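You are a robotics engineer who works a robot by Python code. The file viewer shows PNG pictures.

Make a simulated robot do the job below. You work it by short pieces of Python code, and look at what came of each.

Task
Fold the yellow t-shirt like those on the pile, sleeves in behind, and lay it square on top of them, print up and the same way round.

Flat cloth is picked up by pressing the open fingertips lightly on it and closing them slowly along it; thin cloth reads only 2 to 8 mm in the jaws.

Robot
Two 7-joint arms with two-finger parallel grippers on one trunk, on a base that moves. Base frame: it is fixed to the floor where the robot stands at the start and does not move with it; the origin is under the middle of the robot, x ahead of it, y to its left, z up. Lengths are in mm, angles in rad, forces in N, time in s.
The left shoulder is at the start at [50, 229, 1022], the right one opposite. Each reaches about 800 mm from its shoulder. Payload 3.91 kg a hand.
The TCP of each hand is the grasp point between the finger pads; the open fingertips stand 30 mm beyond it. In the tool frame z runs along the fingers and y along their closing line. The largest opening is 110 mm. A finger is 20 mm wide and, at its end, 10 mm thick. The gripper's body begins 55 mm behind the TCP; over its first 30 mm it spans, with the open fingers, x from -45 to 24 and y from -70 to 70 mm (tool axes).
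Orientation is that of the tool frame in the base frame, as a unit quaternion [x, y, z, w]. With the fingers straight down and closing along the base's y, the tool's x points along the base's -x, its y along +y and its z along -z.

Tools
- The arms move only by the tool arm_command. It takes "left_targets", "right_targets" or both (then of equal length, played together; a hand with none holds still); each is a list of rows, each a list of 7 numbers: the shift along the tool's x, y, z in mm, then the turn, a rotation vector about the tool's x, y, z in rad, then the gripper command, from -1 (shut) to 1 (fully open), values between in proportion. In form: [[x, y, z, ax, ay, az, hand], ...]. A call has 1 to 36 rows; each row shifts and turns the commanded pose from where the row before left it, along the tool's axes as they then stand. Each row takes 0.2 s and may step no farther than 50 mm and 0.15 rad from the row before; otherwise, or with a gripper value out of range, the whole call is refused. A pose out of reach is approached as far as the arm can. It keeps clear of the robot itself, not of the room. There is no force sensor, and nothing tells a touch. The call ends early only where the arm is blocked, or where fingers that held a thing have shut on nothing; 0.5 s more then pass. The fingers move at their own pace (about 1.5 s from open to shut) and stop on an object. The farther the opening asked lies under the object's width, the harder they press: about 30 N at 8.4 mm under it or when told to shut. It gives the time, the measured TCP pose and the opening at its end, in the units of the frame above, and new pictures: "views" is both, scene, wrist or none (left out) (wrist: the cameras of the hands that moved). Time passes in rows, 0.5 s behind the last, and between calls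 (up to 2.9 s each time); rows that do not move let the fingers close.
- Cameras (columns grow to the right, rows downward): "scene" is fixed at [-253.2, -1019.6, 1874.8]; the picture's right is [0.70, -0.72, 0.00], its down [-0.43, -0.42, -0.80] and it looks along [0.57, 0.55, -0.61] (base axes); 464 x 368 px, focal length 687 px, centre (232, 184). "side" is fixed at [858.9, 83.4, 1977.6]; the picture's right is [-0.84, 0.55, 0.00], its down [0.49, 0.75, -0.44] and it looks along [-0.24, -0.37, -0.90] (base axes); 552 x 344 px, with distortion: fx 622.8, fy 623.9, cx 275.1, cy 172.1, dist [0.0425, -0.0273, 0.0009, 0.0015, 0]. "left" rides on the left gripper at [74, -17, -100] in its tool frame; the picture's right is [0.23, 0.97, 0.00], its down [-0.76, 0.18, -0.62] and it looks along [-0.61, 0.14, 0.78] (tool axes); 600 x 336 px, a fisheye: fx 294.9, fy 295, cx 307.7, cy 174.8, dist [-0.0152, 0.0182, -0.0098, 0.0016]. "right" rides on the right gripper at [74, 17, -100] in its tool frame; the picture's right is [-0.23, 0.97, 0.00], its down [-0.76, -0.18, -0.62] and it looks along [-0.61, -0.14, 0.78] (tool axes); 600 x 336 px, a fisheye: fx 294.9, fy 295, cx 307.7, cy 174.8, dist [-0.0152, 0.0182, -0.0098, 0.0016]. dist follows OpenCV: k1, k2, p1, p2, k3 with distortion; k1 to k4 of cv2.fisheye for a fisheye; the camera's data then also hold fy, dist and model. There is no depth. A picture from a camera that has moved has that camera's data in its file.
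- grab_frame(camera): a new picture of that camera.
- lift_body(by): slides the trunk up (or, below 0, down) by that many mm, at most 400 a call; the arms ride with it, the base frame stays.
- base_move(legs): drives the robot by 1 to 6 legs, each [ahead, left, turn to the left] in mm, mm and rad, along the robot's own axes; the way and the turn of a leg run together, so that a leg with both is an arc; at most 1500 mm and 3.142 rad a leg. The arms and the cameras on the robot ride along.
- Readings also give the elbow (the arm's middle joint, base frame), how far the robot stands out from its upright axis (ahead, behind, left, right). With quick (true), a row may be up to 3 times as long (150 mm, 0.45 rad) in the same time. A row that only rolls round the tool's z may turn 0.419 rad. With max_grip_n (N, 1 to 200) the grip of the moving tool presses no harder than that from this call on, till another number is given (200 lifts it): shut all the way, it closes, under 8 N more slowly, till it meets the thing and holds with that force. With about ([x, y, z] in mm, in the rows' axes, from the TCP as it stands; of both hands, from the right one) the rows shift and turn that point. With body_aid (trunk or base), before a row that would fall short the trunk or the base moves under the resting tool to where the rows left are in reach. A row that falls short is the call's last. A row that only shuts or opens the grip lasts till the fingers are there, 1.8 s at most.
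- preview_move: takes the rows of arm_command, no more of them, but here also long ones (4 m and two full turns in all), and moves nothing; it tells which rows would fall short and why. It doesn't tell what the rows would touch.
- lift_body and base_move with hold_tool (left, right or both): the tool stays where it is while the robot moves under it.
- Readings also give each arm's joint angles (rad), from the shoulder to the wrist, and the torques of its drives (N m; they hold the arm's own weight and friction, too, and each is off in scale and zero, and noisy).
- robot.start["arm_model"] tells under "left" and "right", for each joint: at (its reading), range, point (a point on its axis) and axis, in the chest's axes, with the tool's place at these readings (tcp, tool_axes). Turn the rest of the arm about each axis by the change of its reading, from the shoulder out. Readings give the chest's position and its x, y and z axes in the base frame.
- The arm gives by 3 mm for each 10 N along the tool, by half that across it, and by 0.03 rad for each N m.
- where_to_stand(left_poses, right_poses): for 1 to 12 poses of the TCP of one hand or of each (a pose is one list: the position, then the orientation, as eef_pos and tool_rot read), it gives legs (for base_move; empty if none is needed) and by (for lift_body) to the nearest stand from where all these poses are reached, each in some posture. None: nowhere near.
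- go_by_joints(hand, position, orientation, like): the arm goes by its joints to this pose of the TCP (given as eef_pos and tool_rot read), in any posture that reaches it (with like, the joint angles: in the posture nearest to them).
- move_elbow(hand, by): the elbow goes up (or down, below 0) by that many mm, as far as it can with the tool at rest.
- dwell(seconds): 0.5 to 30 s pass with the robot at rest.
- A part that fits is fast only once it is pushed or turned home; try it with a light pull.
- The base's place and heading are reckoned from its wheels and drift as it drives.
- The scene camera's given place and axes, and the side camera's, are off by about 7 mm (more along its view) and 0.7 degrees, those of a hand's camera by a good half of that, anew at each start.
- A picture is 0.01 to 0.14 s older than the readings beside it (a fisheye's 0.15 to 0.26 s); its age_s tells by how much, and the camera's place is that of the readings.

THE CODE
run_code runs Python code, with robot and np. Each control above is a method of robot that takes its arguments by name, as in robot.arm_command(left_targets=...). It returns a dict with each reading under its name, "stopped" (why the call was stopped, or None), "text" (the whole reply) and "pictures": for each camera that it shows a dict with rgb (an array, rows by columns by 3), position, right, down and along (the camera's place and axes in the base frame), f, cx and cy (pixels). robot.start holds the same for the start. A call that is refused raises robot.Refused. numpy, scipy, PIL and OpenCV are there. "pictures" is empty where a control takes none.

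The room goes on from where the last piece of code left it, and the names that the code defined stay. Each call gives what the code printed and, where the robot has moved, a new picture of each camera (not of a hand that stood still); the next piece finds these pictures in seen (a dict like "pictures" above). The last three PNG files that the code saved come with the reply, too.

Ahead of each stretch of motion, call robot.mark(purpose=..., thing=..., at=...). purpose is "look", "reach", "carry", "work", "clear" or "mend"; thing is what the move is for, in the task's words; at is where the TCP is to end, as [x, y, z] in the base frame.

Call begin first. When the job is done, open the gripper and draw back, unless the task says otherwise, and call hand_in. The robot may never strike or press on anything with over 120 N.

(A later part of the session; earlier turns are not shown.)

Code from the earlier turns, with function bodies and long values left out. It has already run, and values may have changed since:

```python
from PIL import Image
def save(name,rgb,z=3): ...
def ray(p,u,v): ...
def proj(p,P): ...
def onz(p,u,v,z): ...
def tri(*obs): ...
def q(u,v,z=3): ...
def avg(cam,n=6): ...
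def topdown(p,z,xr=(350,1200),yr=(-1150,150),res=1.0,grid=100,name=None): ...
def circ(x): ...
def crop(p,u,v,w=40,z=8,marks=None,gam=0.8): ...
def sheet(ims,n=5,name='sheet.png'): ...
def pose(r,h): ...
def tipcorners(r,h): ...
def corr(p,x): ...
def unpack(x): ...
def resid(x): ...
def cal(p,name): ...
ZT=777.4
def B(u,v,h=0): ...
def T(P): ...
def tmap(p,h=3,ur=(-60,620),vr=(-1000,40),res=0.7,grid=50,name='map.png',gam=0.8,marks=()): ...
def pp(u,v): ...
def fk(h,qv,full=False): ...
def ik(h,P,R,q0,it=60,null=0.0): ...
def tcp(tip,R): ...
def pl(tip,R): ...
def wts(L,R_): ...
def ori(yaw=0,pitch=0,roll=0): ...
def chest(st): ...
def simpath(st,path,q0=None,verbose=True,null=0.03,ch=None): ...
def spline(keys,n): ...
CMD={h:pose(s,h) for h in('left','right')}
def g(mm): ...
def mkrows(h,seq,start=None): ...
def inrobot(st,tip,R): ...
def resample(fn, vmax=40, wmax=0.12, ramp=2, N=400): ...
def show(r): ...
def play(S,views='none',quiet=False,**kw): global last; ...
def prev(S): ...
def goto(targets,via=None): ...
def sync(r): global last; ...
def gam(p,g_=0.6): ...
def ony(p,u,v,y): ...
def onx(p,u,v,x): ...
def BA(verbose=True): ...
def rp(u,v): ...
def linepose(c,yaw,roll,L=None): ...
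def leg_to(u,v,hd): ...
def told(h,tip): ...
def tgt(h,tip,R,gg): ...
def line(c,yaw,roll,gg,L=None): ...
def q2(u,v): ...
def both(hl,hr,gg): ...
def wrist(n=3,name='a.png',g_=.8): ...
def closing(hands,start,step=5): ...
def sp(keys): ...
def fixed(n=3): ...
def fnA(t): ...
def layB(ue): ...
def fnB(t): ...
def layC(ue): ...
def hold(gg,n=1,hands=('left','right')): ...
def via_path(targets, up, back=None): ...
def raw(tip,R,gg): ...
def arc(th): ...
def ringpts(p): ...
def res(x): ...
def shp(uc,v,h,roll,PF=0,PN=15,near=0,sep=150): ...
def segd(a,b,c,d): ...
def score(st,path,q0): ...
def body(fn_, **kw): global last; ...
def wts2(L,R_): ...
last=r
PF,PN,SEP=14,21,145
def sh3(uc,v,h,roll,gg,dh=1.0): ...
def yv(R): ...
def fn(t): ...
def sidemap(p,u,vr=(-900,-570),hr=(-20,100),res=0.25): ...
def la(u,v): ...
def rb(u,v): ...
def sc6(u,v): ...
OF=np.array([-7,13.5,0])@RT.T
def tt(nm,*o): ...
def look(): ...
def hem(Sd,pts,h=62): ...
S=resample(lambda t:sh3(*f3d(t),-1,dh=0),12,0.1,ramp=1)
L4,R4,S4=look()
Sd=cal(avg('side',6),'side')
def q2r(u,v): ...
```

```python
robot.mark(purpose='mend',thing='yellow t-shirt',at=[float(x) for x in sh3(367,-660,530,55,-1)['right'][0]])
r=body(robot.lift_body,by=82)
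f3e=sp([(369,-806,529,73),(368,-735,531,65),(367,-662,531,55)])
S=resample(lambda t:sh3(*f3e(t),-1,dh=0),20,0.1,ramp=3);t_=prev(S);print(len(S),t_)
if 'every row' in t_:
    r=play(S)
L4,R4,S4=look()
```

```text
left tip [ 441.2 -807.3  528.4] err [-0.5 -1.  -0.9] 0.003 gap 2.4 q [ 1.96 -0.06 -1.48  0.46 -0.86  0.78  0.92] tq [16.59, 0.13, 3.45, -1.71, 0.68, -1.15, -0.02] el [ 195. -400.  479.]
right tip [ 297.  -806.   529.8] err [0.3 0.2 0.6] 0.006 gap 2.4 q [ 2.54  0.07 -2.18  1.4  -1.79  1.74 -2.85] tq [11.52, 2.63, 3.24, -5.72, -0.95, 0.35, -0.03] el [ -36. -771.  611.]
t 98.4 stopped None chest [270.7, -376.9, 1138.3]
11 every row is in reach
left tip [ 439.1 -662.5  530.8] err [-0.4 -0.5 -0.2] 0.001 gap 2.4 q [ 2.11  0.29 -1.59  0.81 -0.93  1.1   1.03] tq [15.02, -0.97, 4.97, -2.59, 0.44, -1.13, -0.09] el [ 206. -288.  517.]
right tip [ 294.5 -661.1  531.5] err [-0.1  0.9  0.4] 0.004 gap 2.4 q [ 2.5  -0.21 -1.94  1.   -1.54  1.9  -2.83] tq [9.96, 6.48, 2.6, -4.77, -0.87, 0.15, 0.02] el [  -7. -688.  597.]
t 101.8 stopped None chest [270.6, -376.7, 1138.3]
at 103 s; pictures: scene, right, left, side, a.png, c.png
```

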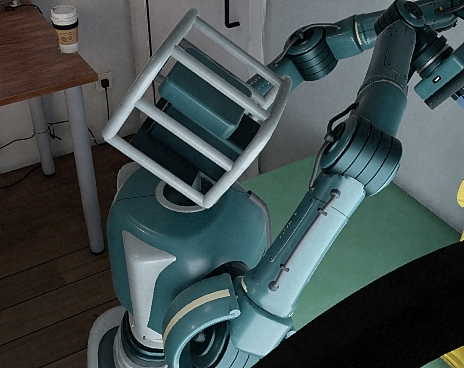

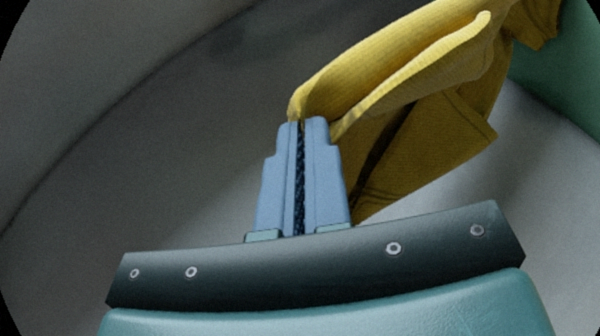

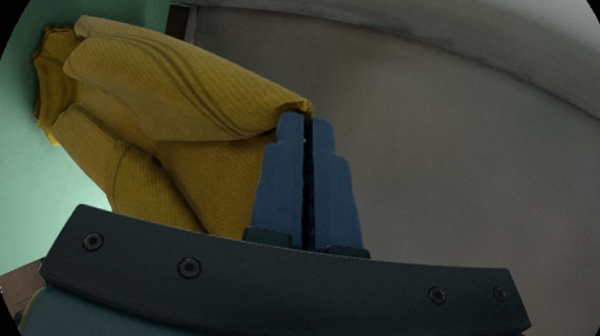

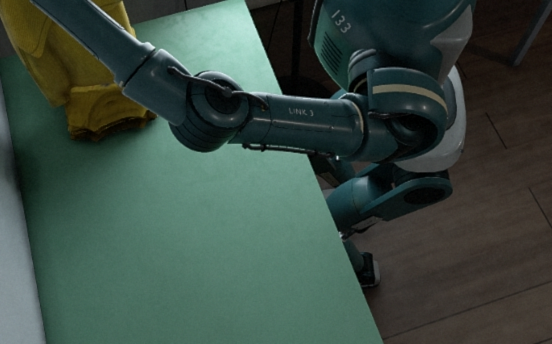

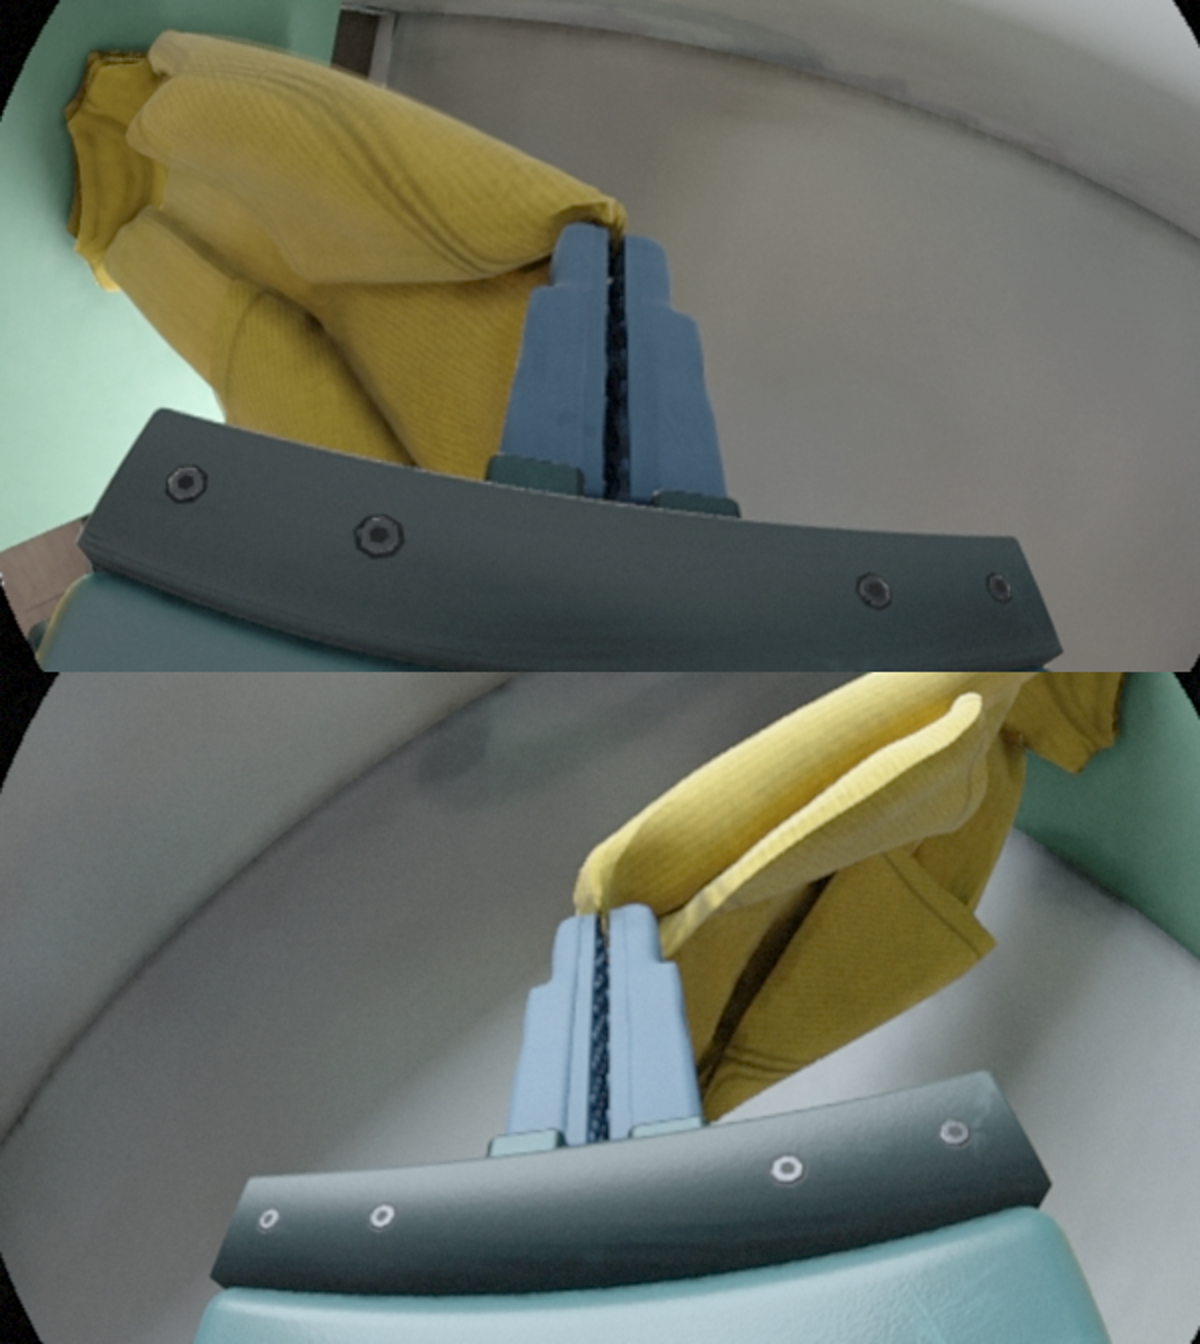

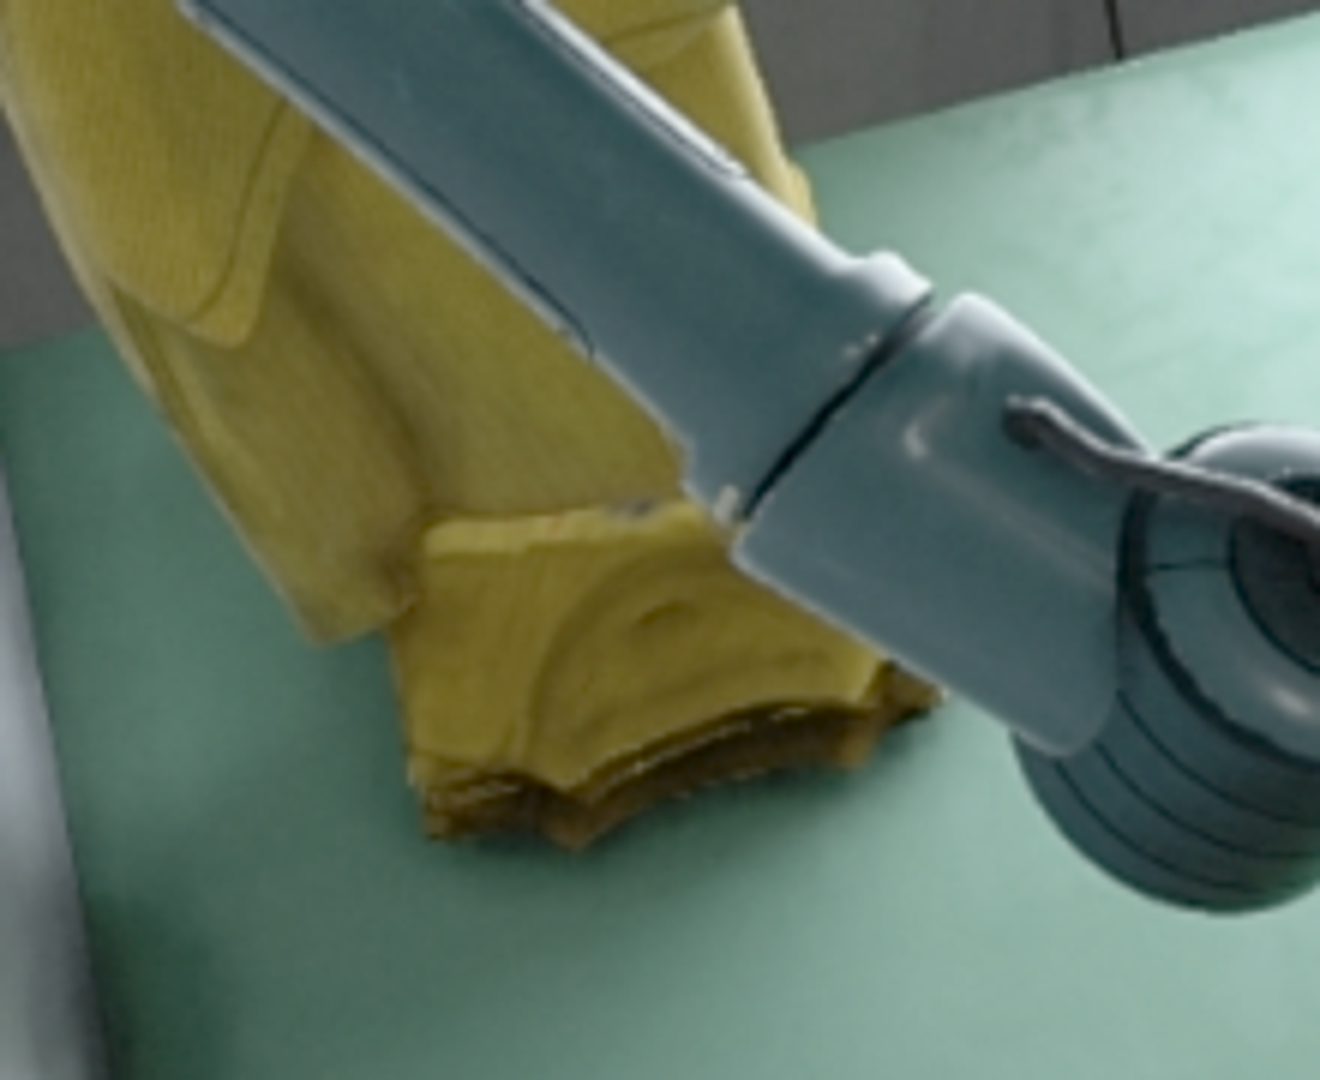

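```python
L,R,Sd=look()
sc=robot.grab_frame(camera='scene')
print(sc.keys())
import inspect
```

```text
dict_keys(['stopped', 'text', 'taken', 'pictures'])
at 103 s; pictures: a.png, c.png
```

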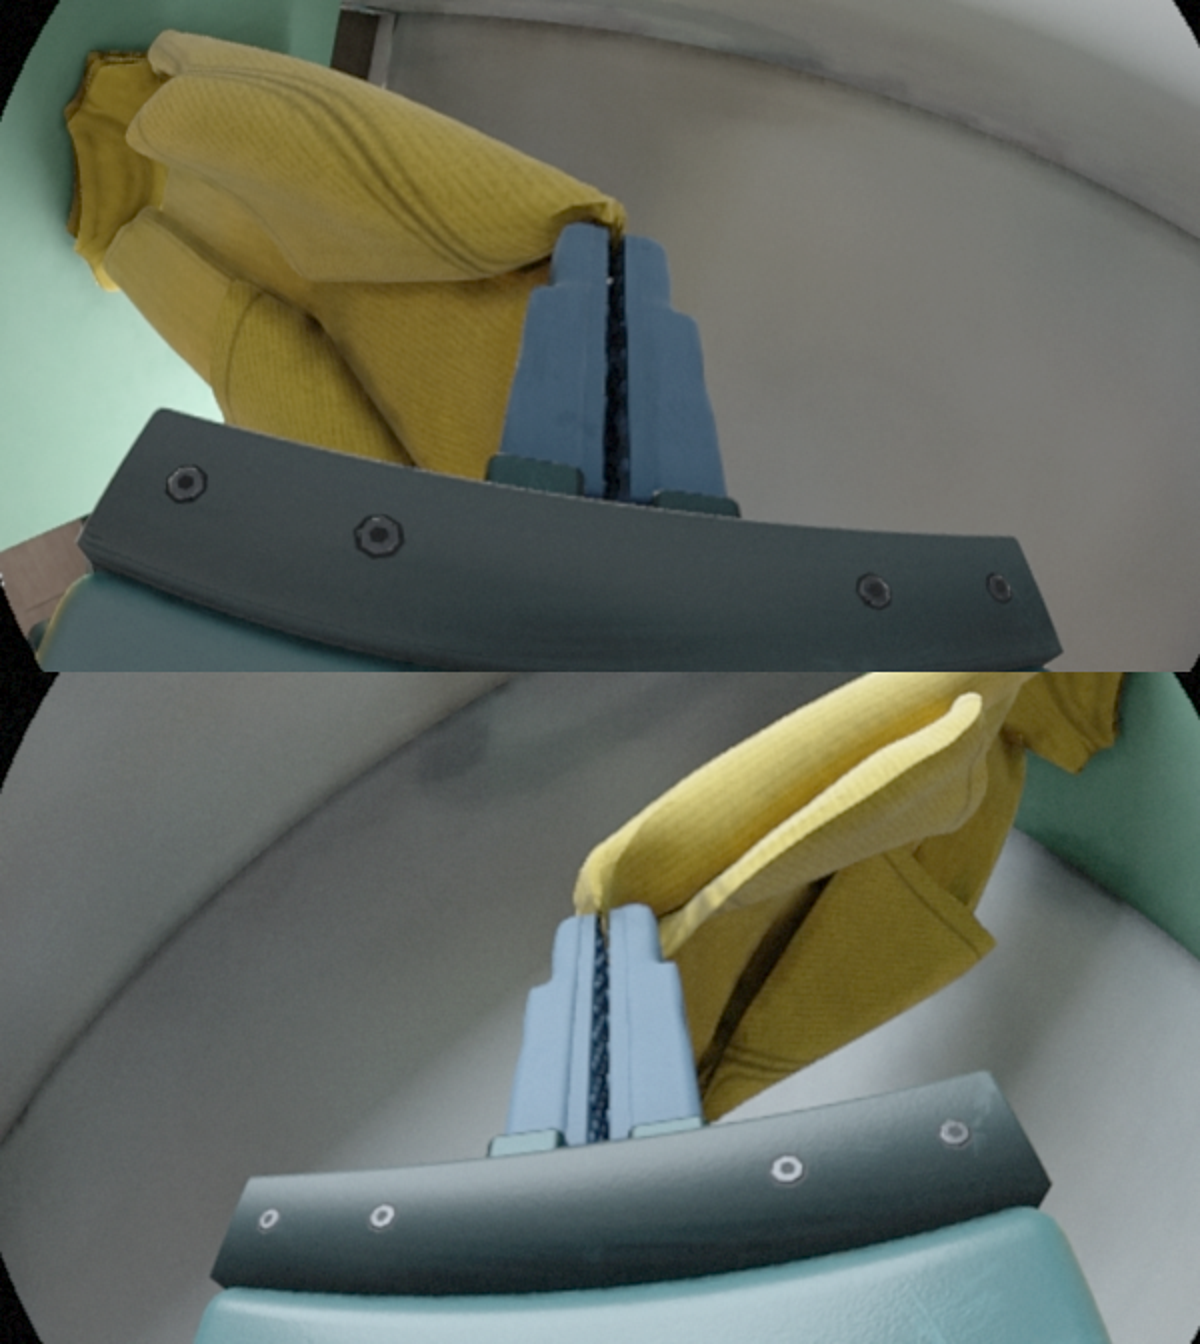

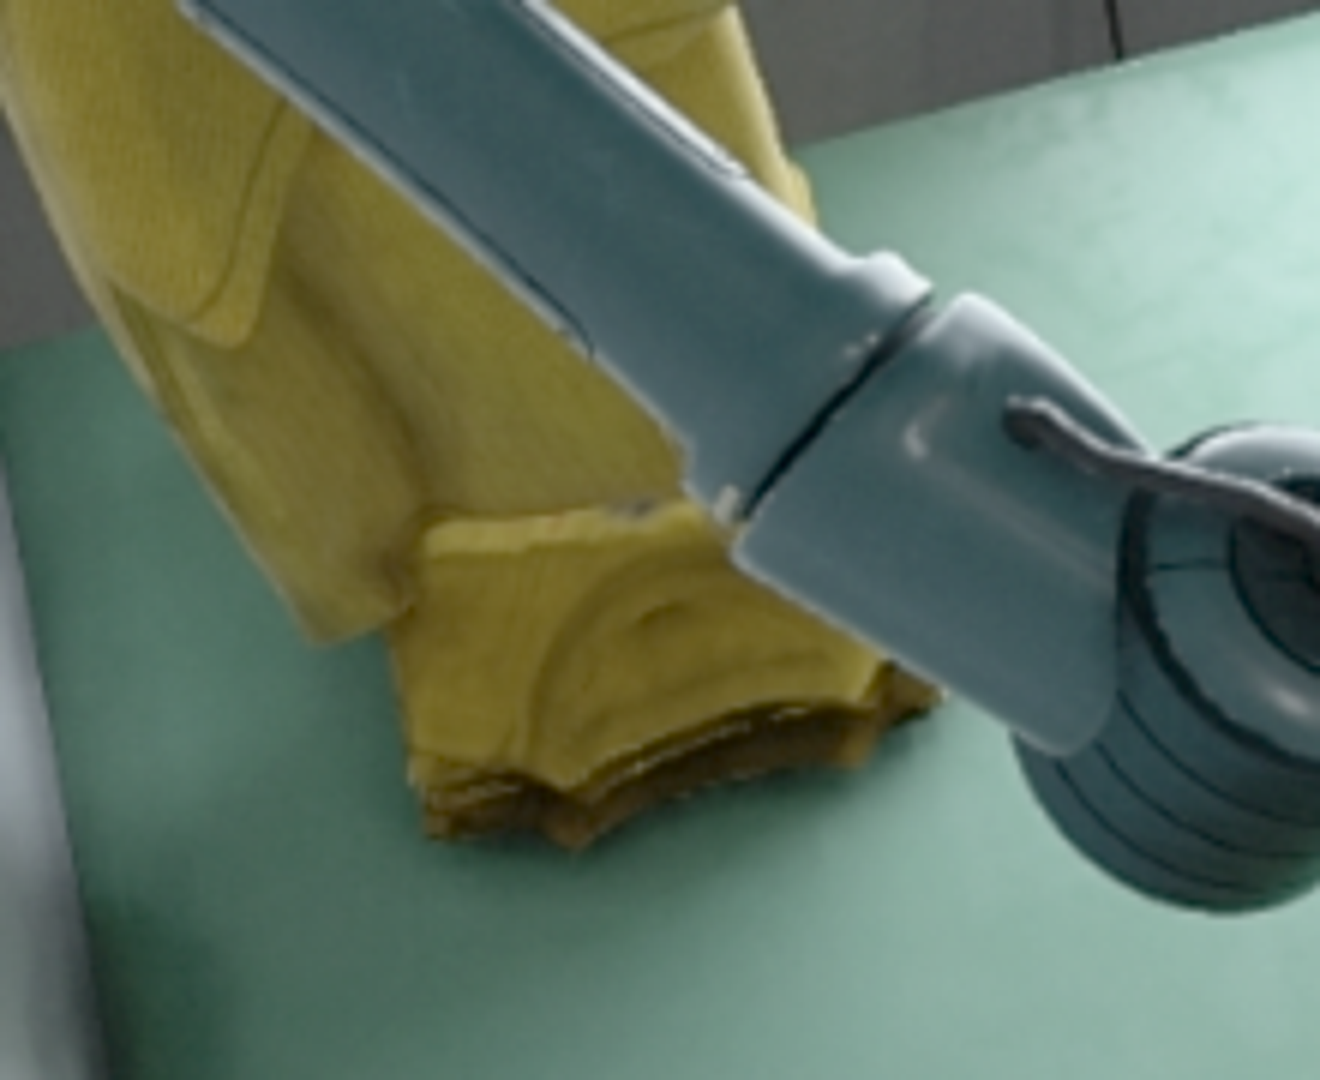

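```python
a,b=fixed(5)
show(last)
```

```text
left tip [ 439.1 -662.5  530.8] err [-0.4 -0.5 -0.2] 0.001 gap 2.4 q [ 2.11  0.29 -1.59  0.81 -0.93  1.1   1.03] tq [15.02, -0.97, 4.97, -2.59, 0.44, -1.13, -0.09] el [ 206. -288.  517.]
right tip [ 294.5 -661.1  531.5] err [-0.1  0.9  0.4] 0.004 gap 2.4 q [ 2.5  -0.21 -1.94  1.   -1.54  1.9  -2.83] tq [9.96, 6.48, 2.6, -4.77, -0.87, 0.15, 0.02] el [  -7. -688.  597.]
t 101.8 stopped None chest [270.6, -376.7, 1138.3]
at 103 s; pictures: side.png, scene.png
```

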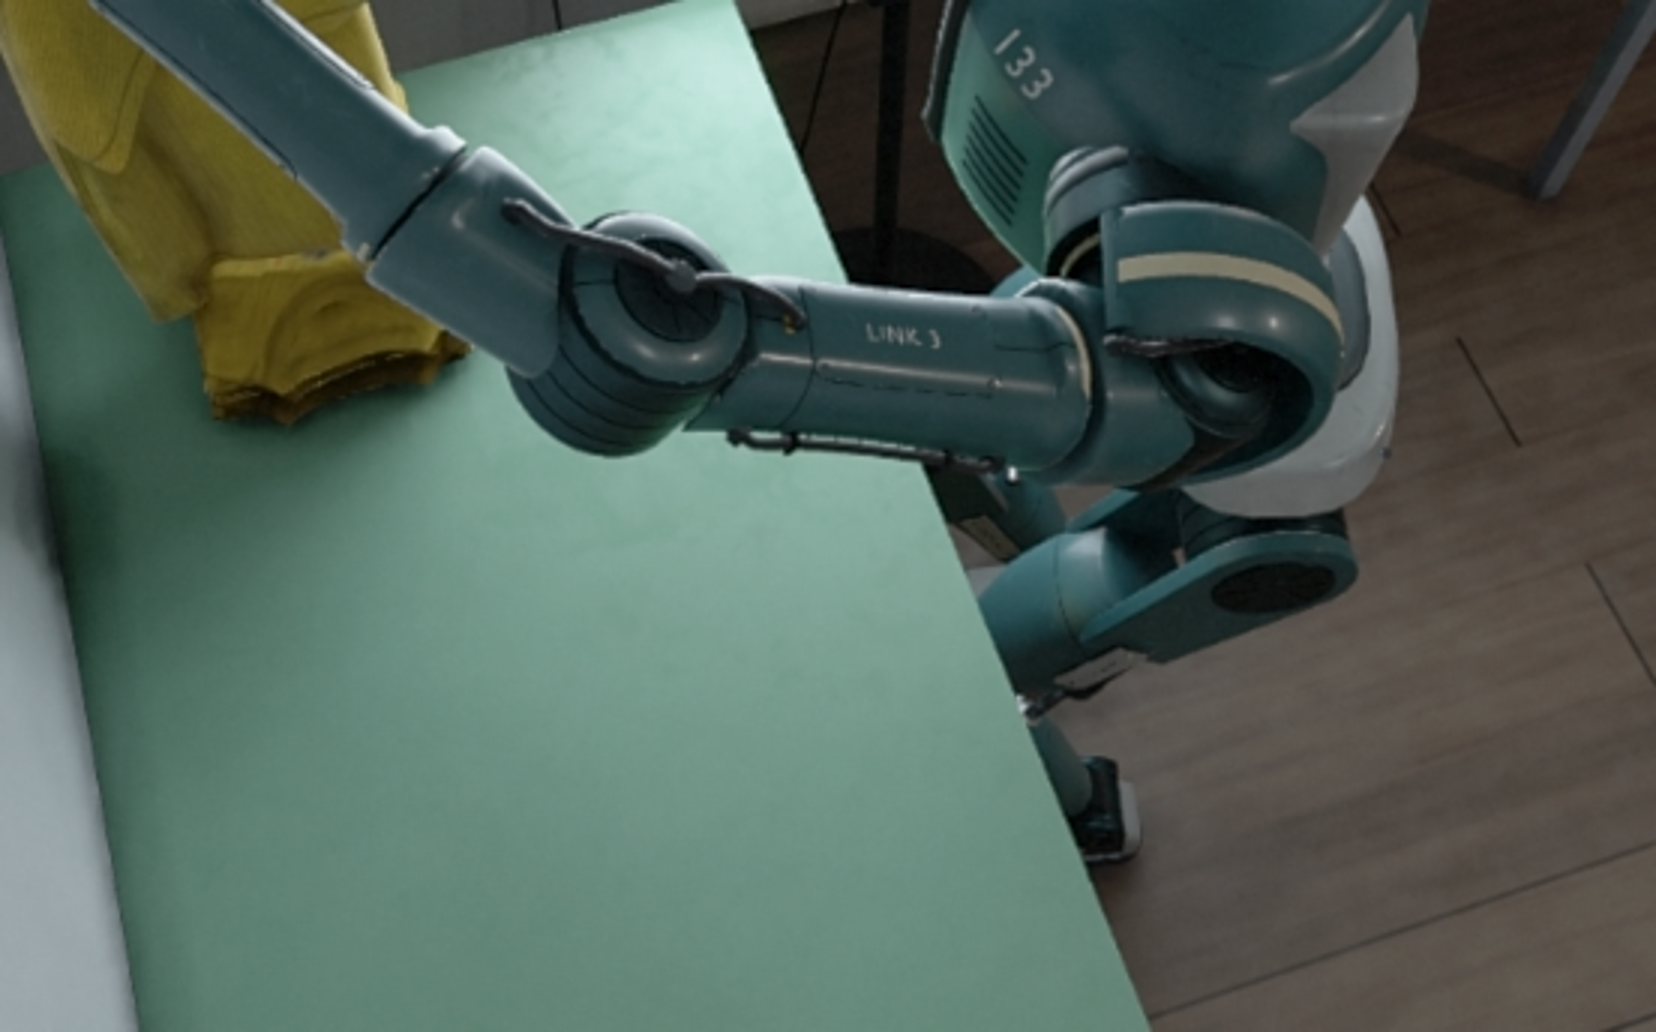

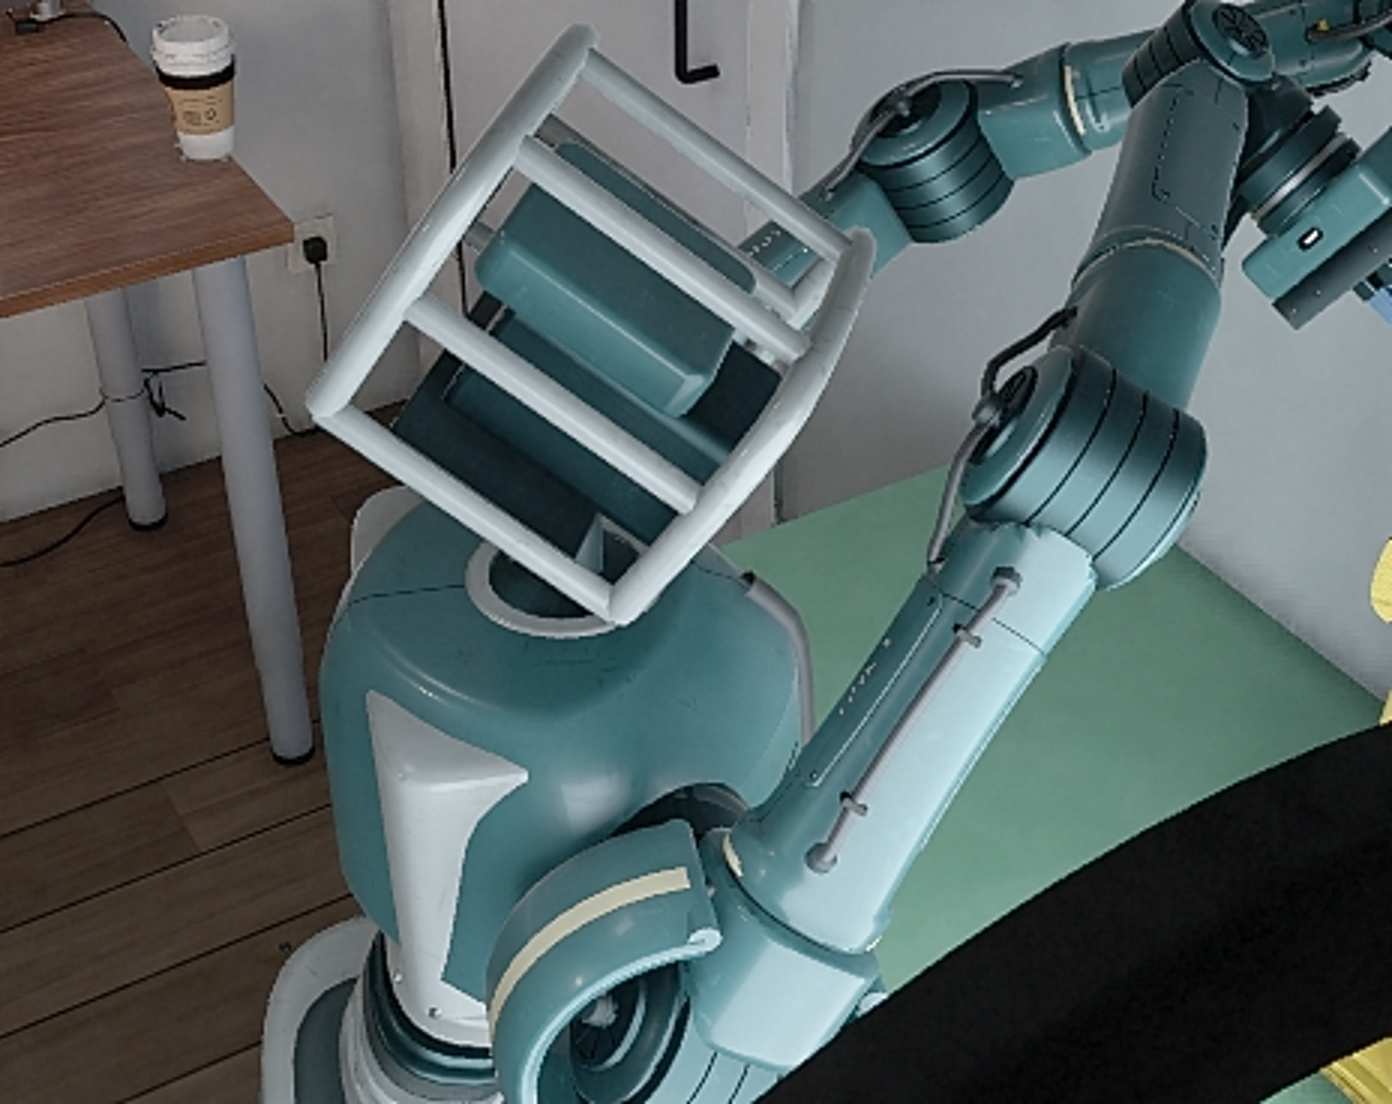

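```python
L=cal(avg('left',8),'left');R=cal(avg('right',8),'right')
Image.fromarray(gam(L,.6)[0:240,10:210]).resize((200*6,240*6),Image.BICUBIC).save('l.png')
Image.fromarray(gam(R,.5)[0:240,390:590]).resize((200*6,240*6),Image.BICUBIC).save('r.png')
print(T(L['position']),T(R['position']),T(Sd['position']))
print(hem(Sd,[(425,525),(320,645),(690,500),(400,600)],h=80))
```

```text
[ 475.505 -546.406  595.189] [ 176.76  -572.903  571.261] [ 256.142  140.646 1196.237]
[array([ 436., -710.]), array([ 480., -671.]), array([ 345., -690.]), array([ 450., -681.])]
at 103 s; pictures: l.png, r.png
```

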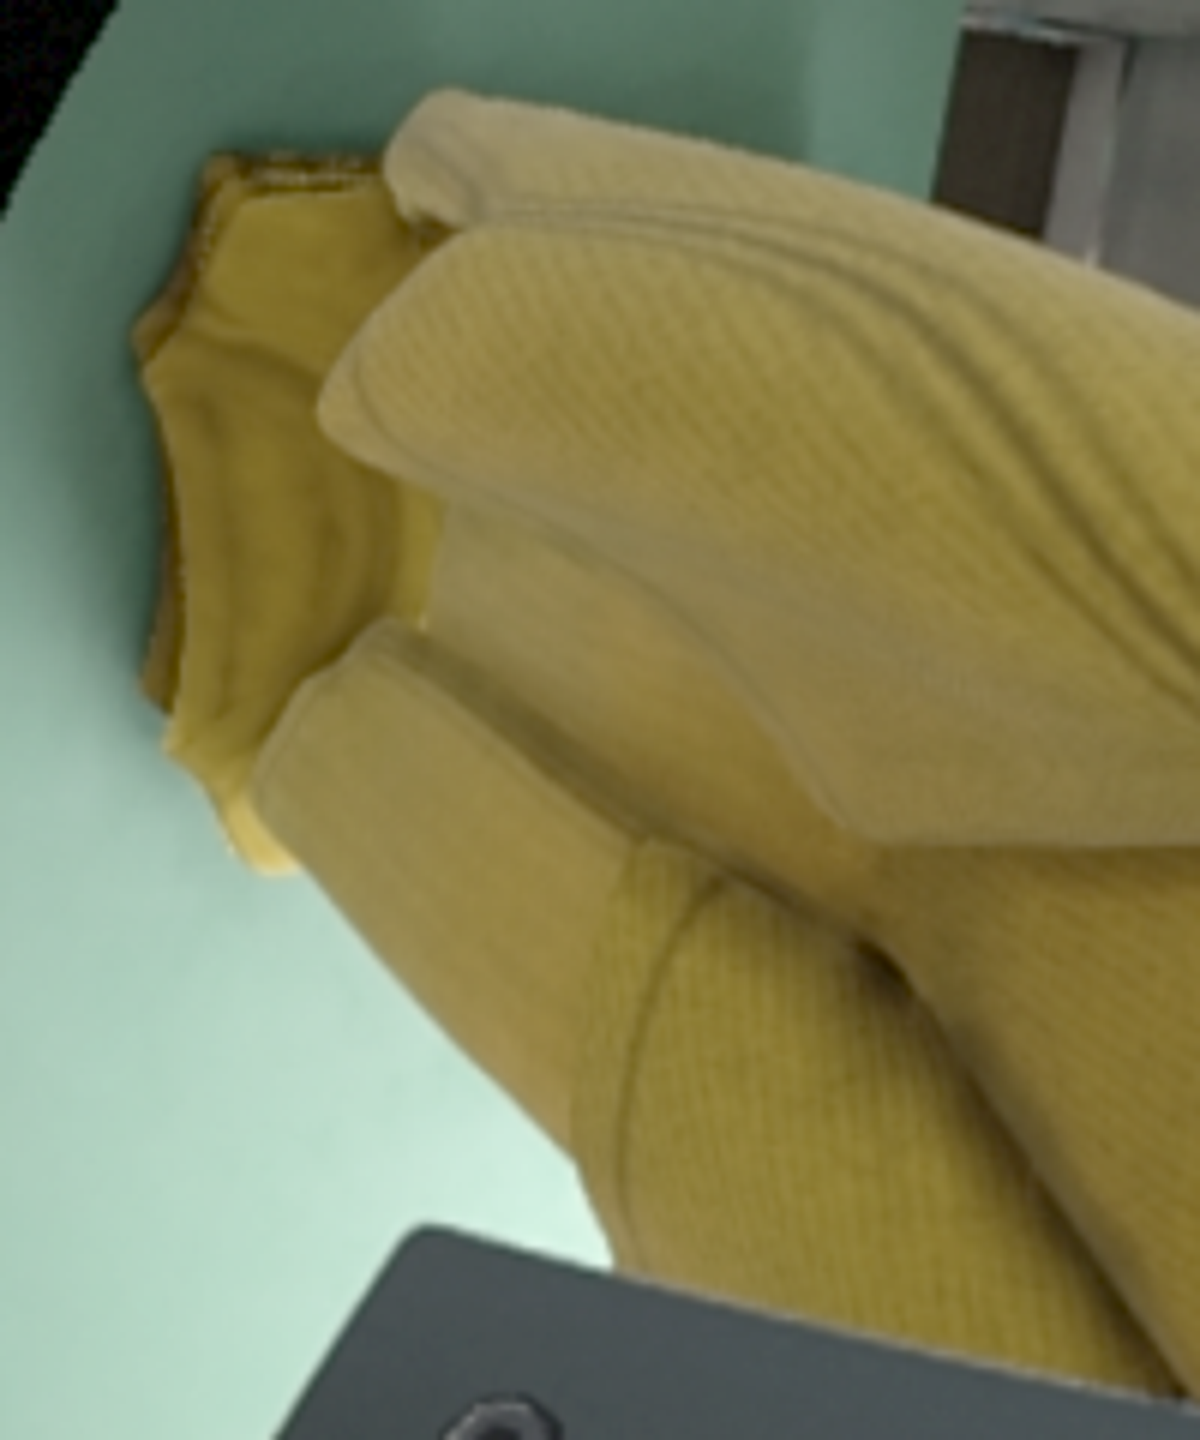

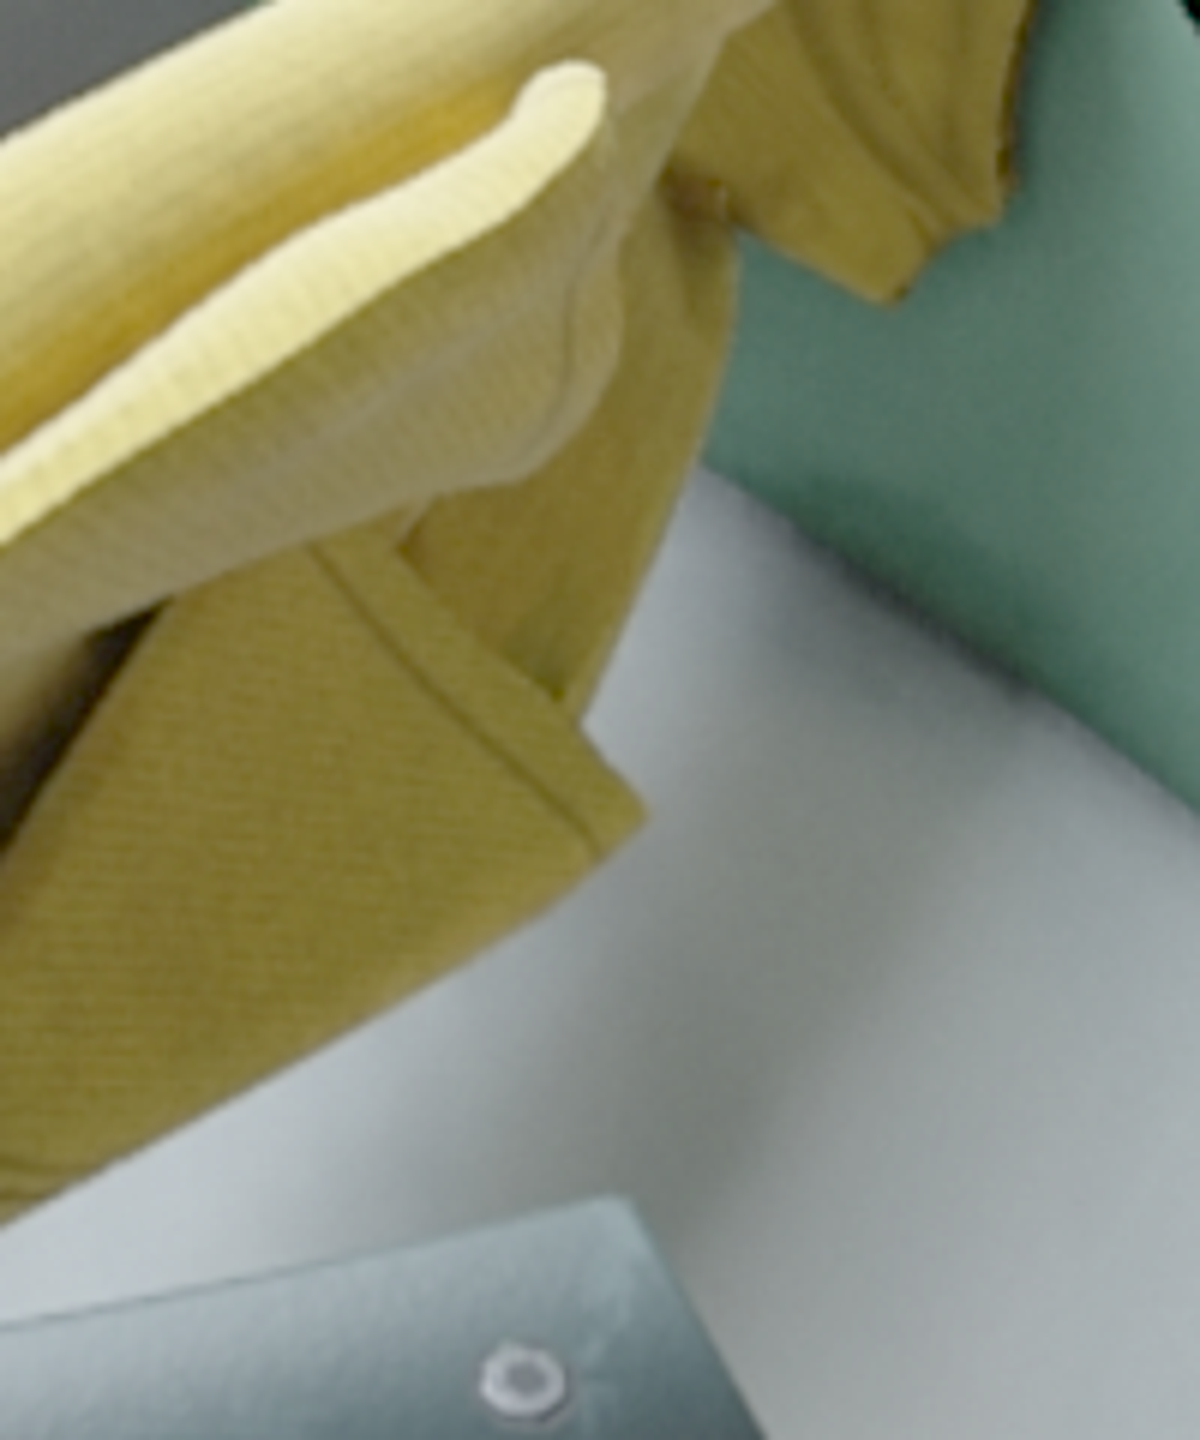

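```python
l6=lambda x,y:((x+.5)/6-.5+10,(y+.5)/6-.5)
r6=lambda x,y:((x+.5)/6-.5+390,(y+.5)/6-.5)
for hh in (65,80,100):
    print(hh,'L',[T(onz(L,*l6(*p),ZT+hh))[:2].round() for p in [(440,500),(428,620),(385,620),(310,680),(250,790)]])
    print(hh,'R',[T(onz(R,*r6(*p),ZT+hh))[:2].round() for p in [(720,40),(665,180),(700,215),(738,232)]])
    print(hh,'S',hem(Sd,[(690,500),(425,525),(410,600),(320,645)],h=hh))
for nm,o in dict(sl1a=[(R,*r6(648,815)),(Sd,*sc6(232,347))],sl1b=[(R,*r6(648,815)),(Sd,*sc6(110,280))],
   sl1c=[(L,*l6(650,840)),(Sd,*sc6(232,347))],hemc=[(L,*l6(250,790)),(Sd,*sc6(320,645))],hemc2=[(L,*l6(385,620)),(Sd,*sc6(320,645))],
   hemc3=[(R,*r6(738,232)),(Sd,*sc6(320,645))],hemc4=[(R,*r6(738,232)),(L,*l6(250,790))],hemc5=[(R,*r6(738,232)),(L,*l6(385,620))]).items():
    X,e=tri(*o);print(nm,T(X).round(),e)
```

```text
65 L [array([ 377., -703.]), array([ 342., -700.]), array([ 344., -686.]), array([ 330., -661.]), array([ 301., -639.])]
65 R [array([ 410., -708.]), array([ 465., -715.]), array([ 471., -701.]), array([ 470., -688.])]
65 S [array([ 346., -702.]), array([ 439., -721.]), array([ 450., -691.]), array([ 483., -682.])]
80 L [array([ 380., -699.]), array([ 345., -695.]), array([ 347., -682.]), array([ 334., -657.]), array([ 306., -637.])]
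80 R [array([ 403., -704.]), array([ 457., -711.]), array([ 462., -697.]), array([ 461., -684.])]
80 S [array([ 345., -690.]), array([ 436., -710.]), array([ 447., -680.]), array([ 480., -671.])]
100 L [array([ 383., -693.]), array([ 350., -690.]), array([ 352., -676.]), array([ 339., -653.]), array([ 312., -633.])]
100 R [array([ 394., -698.]), array([ 445., -705.]), array([ 450., -692.]), array([ 449., -680.])]
100 S [array([ 343., -676.]), array([ 433., -694.]), array([ 444., -665.]), array([ 476., -657.])]
sl1a [ 440. -604.  324.] [3.6, 3.6]
sl1b [ 457. -616.  328.] [13.9, 13.9]
sl1c [ 413. -605.  374.] [40.6, 40.6]
hemc [ 410. -567.  282.] [47.9, 47.9]
hemc2 [ 421. -607.  228.] [48.2, 48.2]
hemc3 [ 485. -694.   44.] [3.2, 3.2]
hemc4 [ 360. -626.  252.] [19.0, 19.0]
hemc5 [ 381. -649.  217.] [3.6, 3.6]
at 103 s; pictures: none, as the robot has not moved
```

```python
import time
def sh4(uc,v,h,roll,bank=0,gg=-1,tw=0):
    # bank: near hand higher by that many mm; tw: near hand farther to -v by that many mm
    o={}
    for hh,(t,R_) in shp(uc,v,h,roll,PF,PN,sep=SEP).items():
        s=1 if hh=='right' else -1
        o[hh]=raw((t[0],t[1]-s*tw/2,t[2]+s*bank/2),R_,gg)
    return o
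def pth(keys,vmax=25,wmax=.08,ramp=2):
    f=sp(keys);return resample(lambda t:sh4(*f(t)[:5],-1,f(t)[5] if len(f(t))>5 else 0),vmax,wmax,ramp)
K0=(367,-662,531,55,0)
for keys in ([K0,(300,-640,535,45,10)],[K0,(300,-620,535,35,10)],[K0,(367,-590,510,40,0)],[K0,(367,-580,510,30,0)],
             [K0,(367,-675,474,58,0),(367,-775,374,68,0),(367,-835,314,72,0),(367,-832,285,72,0),(367,-740,190,60,0),(367,-650,92,48,0)]):
    print(keys[-1],prev(pth(keys))[:500],'\n')
```

```text
(300, -640, 535, 45, 10) every row is in reach 

(300, -620, 535, 35, 10) every row is in reach 

(367, -590, 510, 40, 0) every row is in reach 

(367, -580, 510, 30, 0) every row is in reach 

(367, -650, 92, 48, 0) every row is in reach
at 103 s; pictures: scene, side
```

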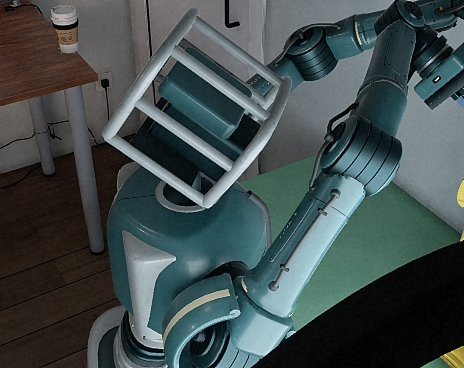

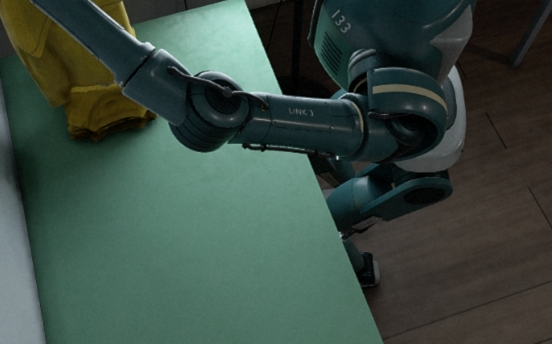

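```python
robot.mark(purpose='mend',thing='yellow t-shirt',at=[float(x) for x in B(378,-640,560)])
K1=(305,-640,542,45,10)
S=pth([K0,(352,-657,546,53,3),K1],vmax=16,wmax=.06)
print(len(S),prev(S))
r=play(S+hold(-1,3))
L,R,Sd=look()
```

```text
7 every row is in reach
Traceback (most recent call last):
  File "code75", line 5, in <module>
    r=play(S+hold(-1,3))
  File "code16", line 22, in play
    r=robot.arm_command(**a,views=views,**kw);last=r;LOG.append(r)
Refused: row 8 steps farther than a row can; nothing moved
at 103 s; pictures: scene, side
```

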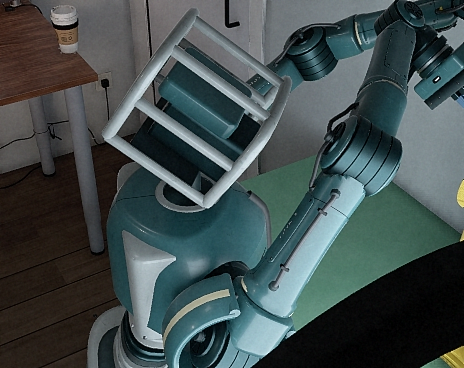

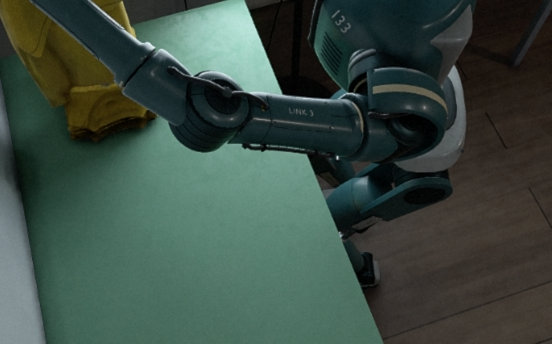

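```python
r=play(S+[S[-1]]*2)
L,R,Sd=look()
```

```text
left tip [ 377.1 -640.2  536. ] err [-0.5 -0.2 -1. ] 0.004 gap 2.1 q [ 2.25  0.36 -1.65  1.04 -0.97  1.21  1.21] tq [13.19, -1.87, 4.71, -3.8, 0.26, -0.98, -0.01] el [ 187. -260.  548.]
right tip [ 232.2 -639.2  547.7] err [-0.4  0.8  0.6] 0.005 gap 2.1 q [ 2.64 -0.1  -1.86  1.15 -1.32  1.93 -2.69] tq [8.01, 6.51, 2.36, -5.69, -0.73, 0.29, -0.03] el [ -49. -708.  628.]
t 104.5 stopped None chest [270.5, -376.7, 1138.8]
at 106 s; pictures: scene, right, left, side, a.png, c.png
```

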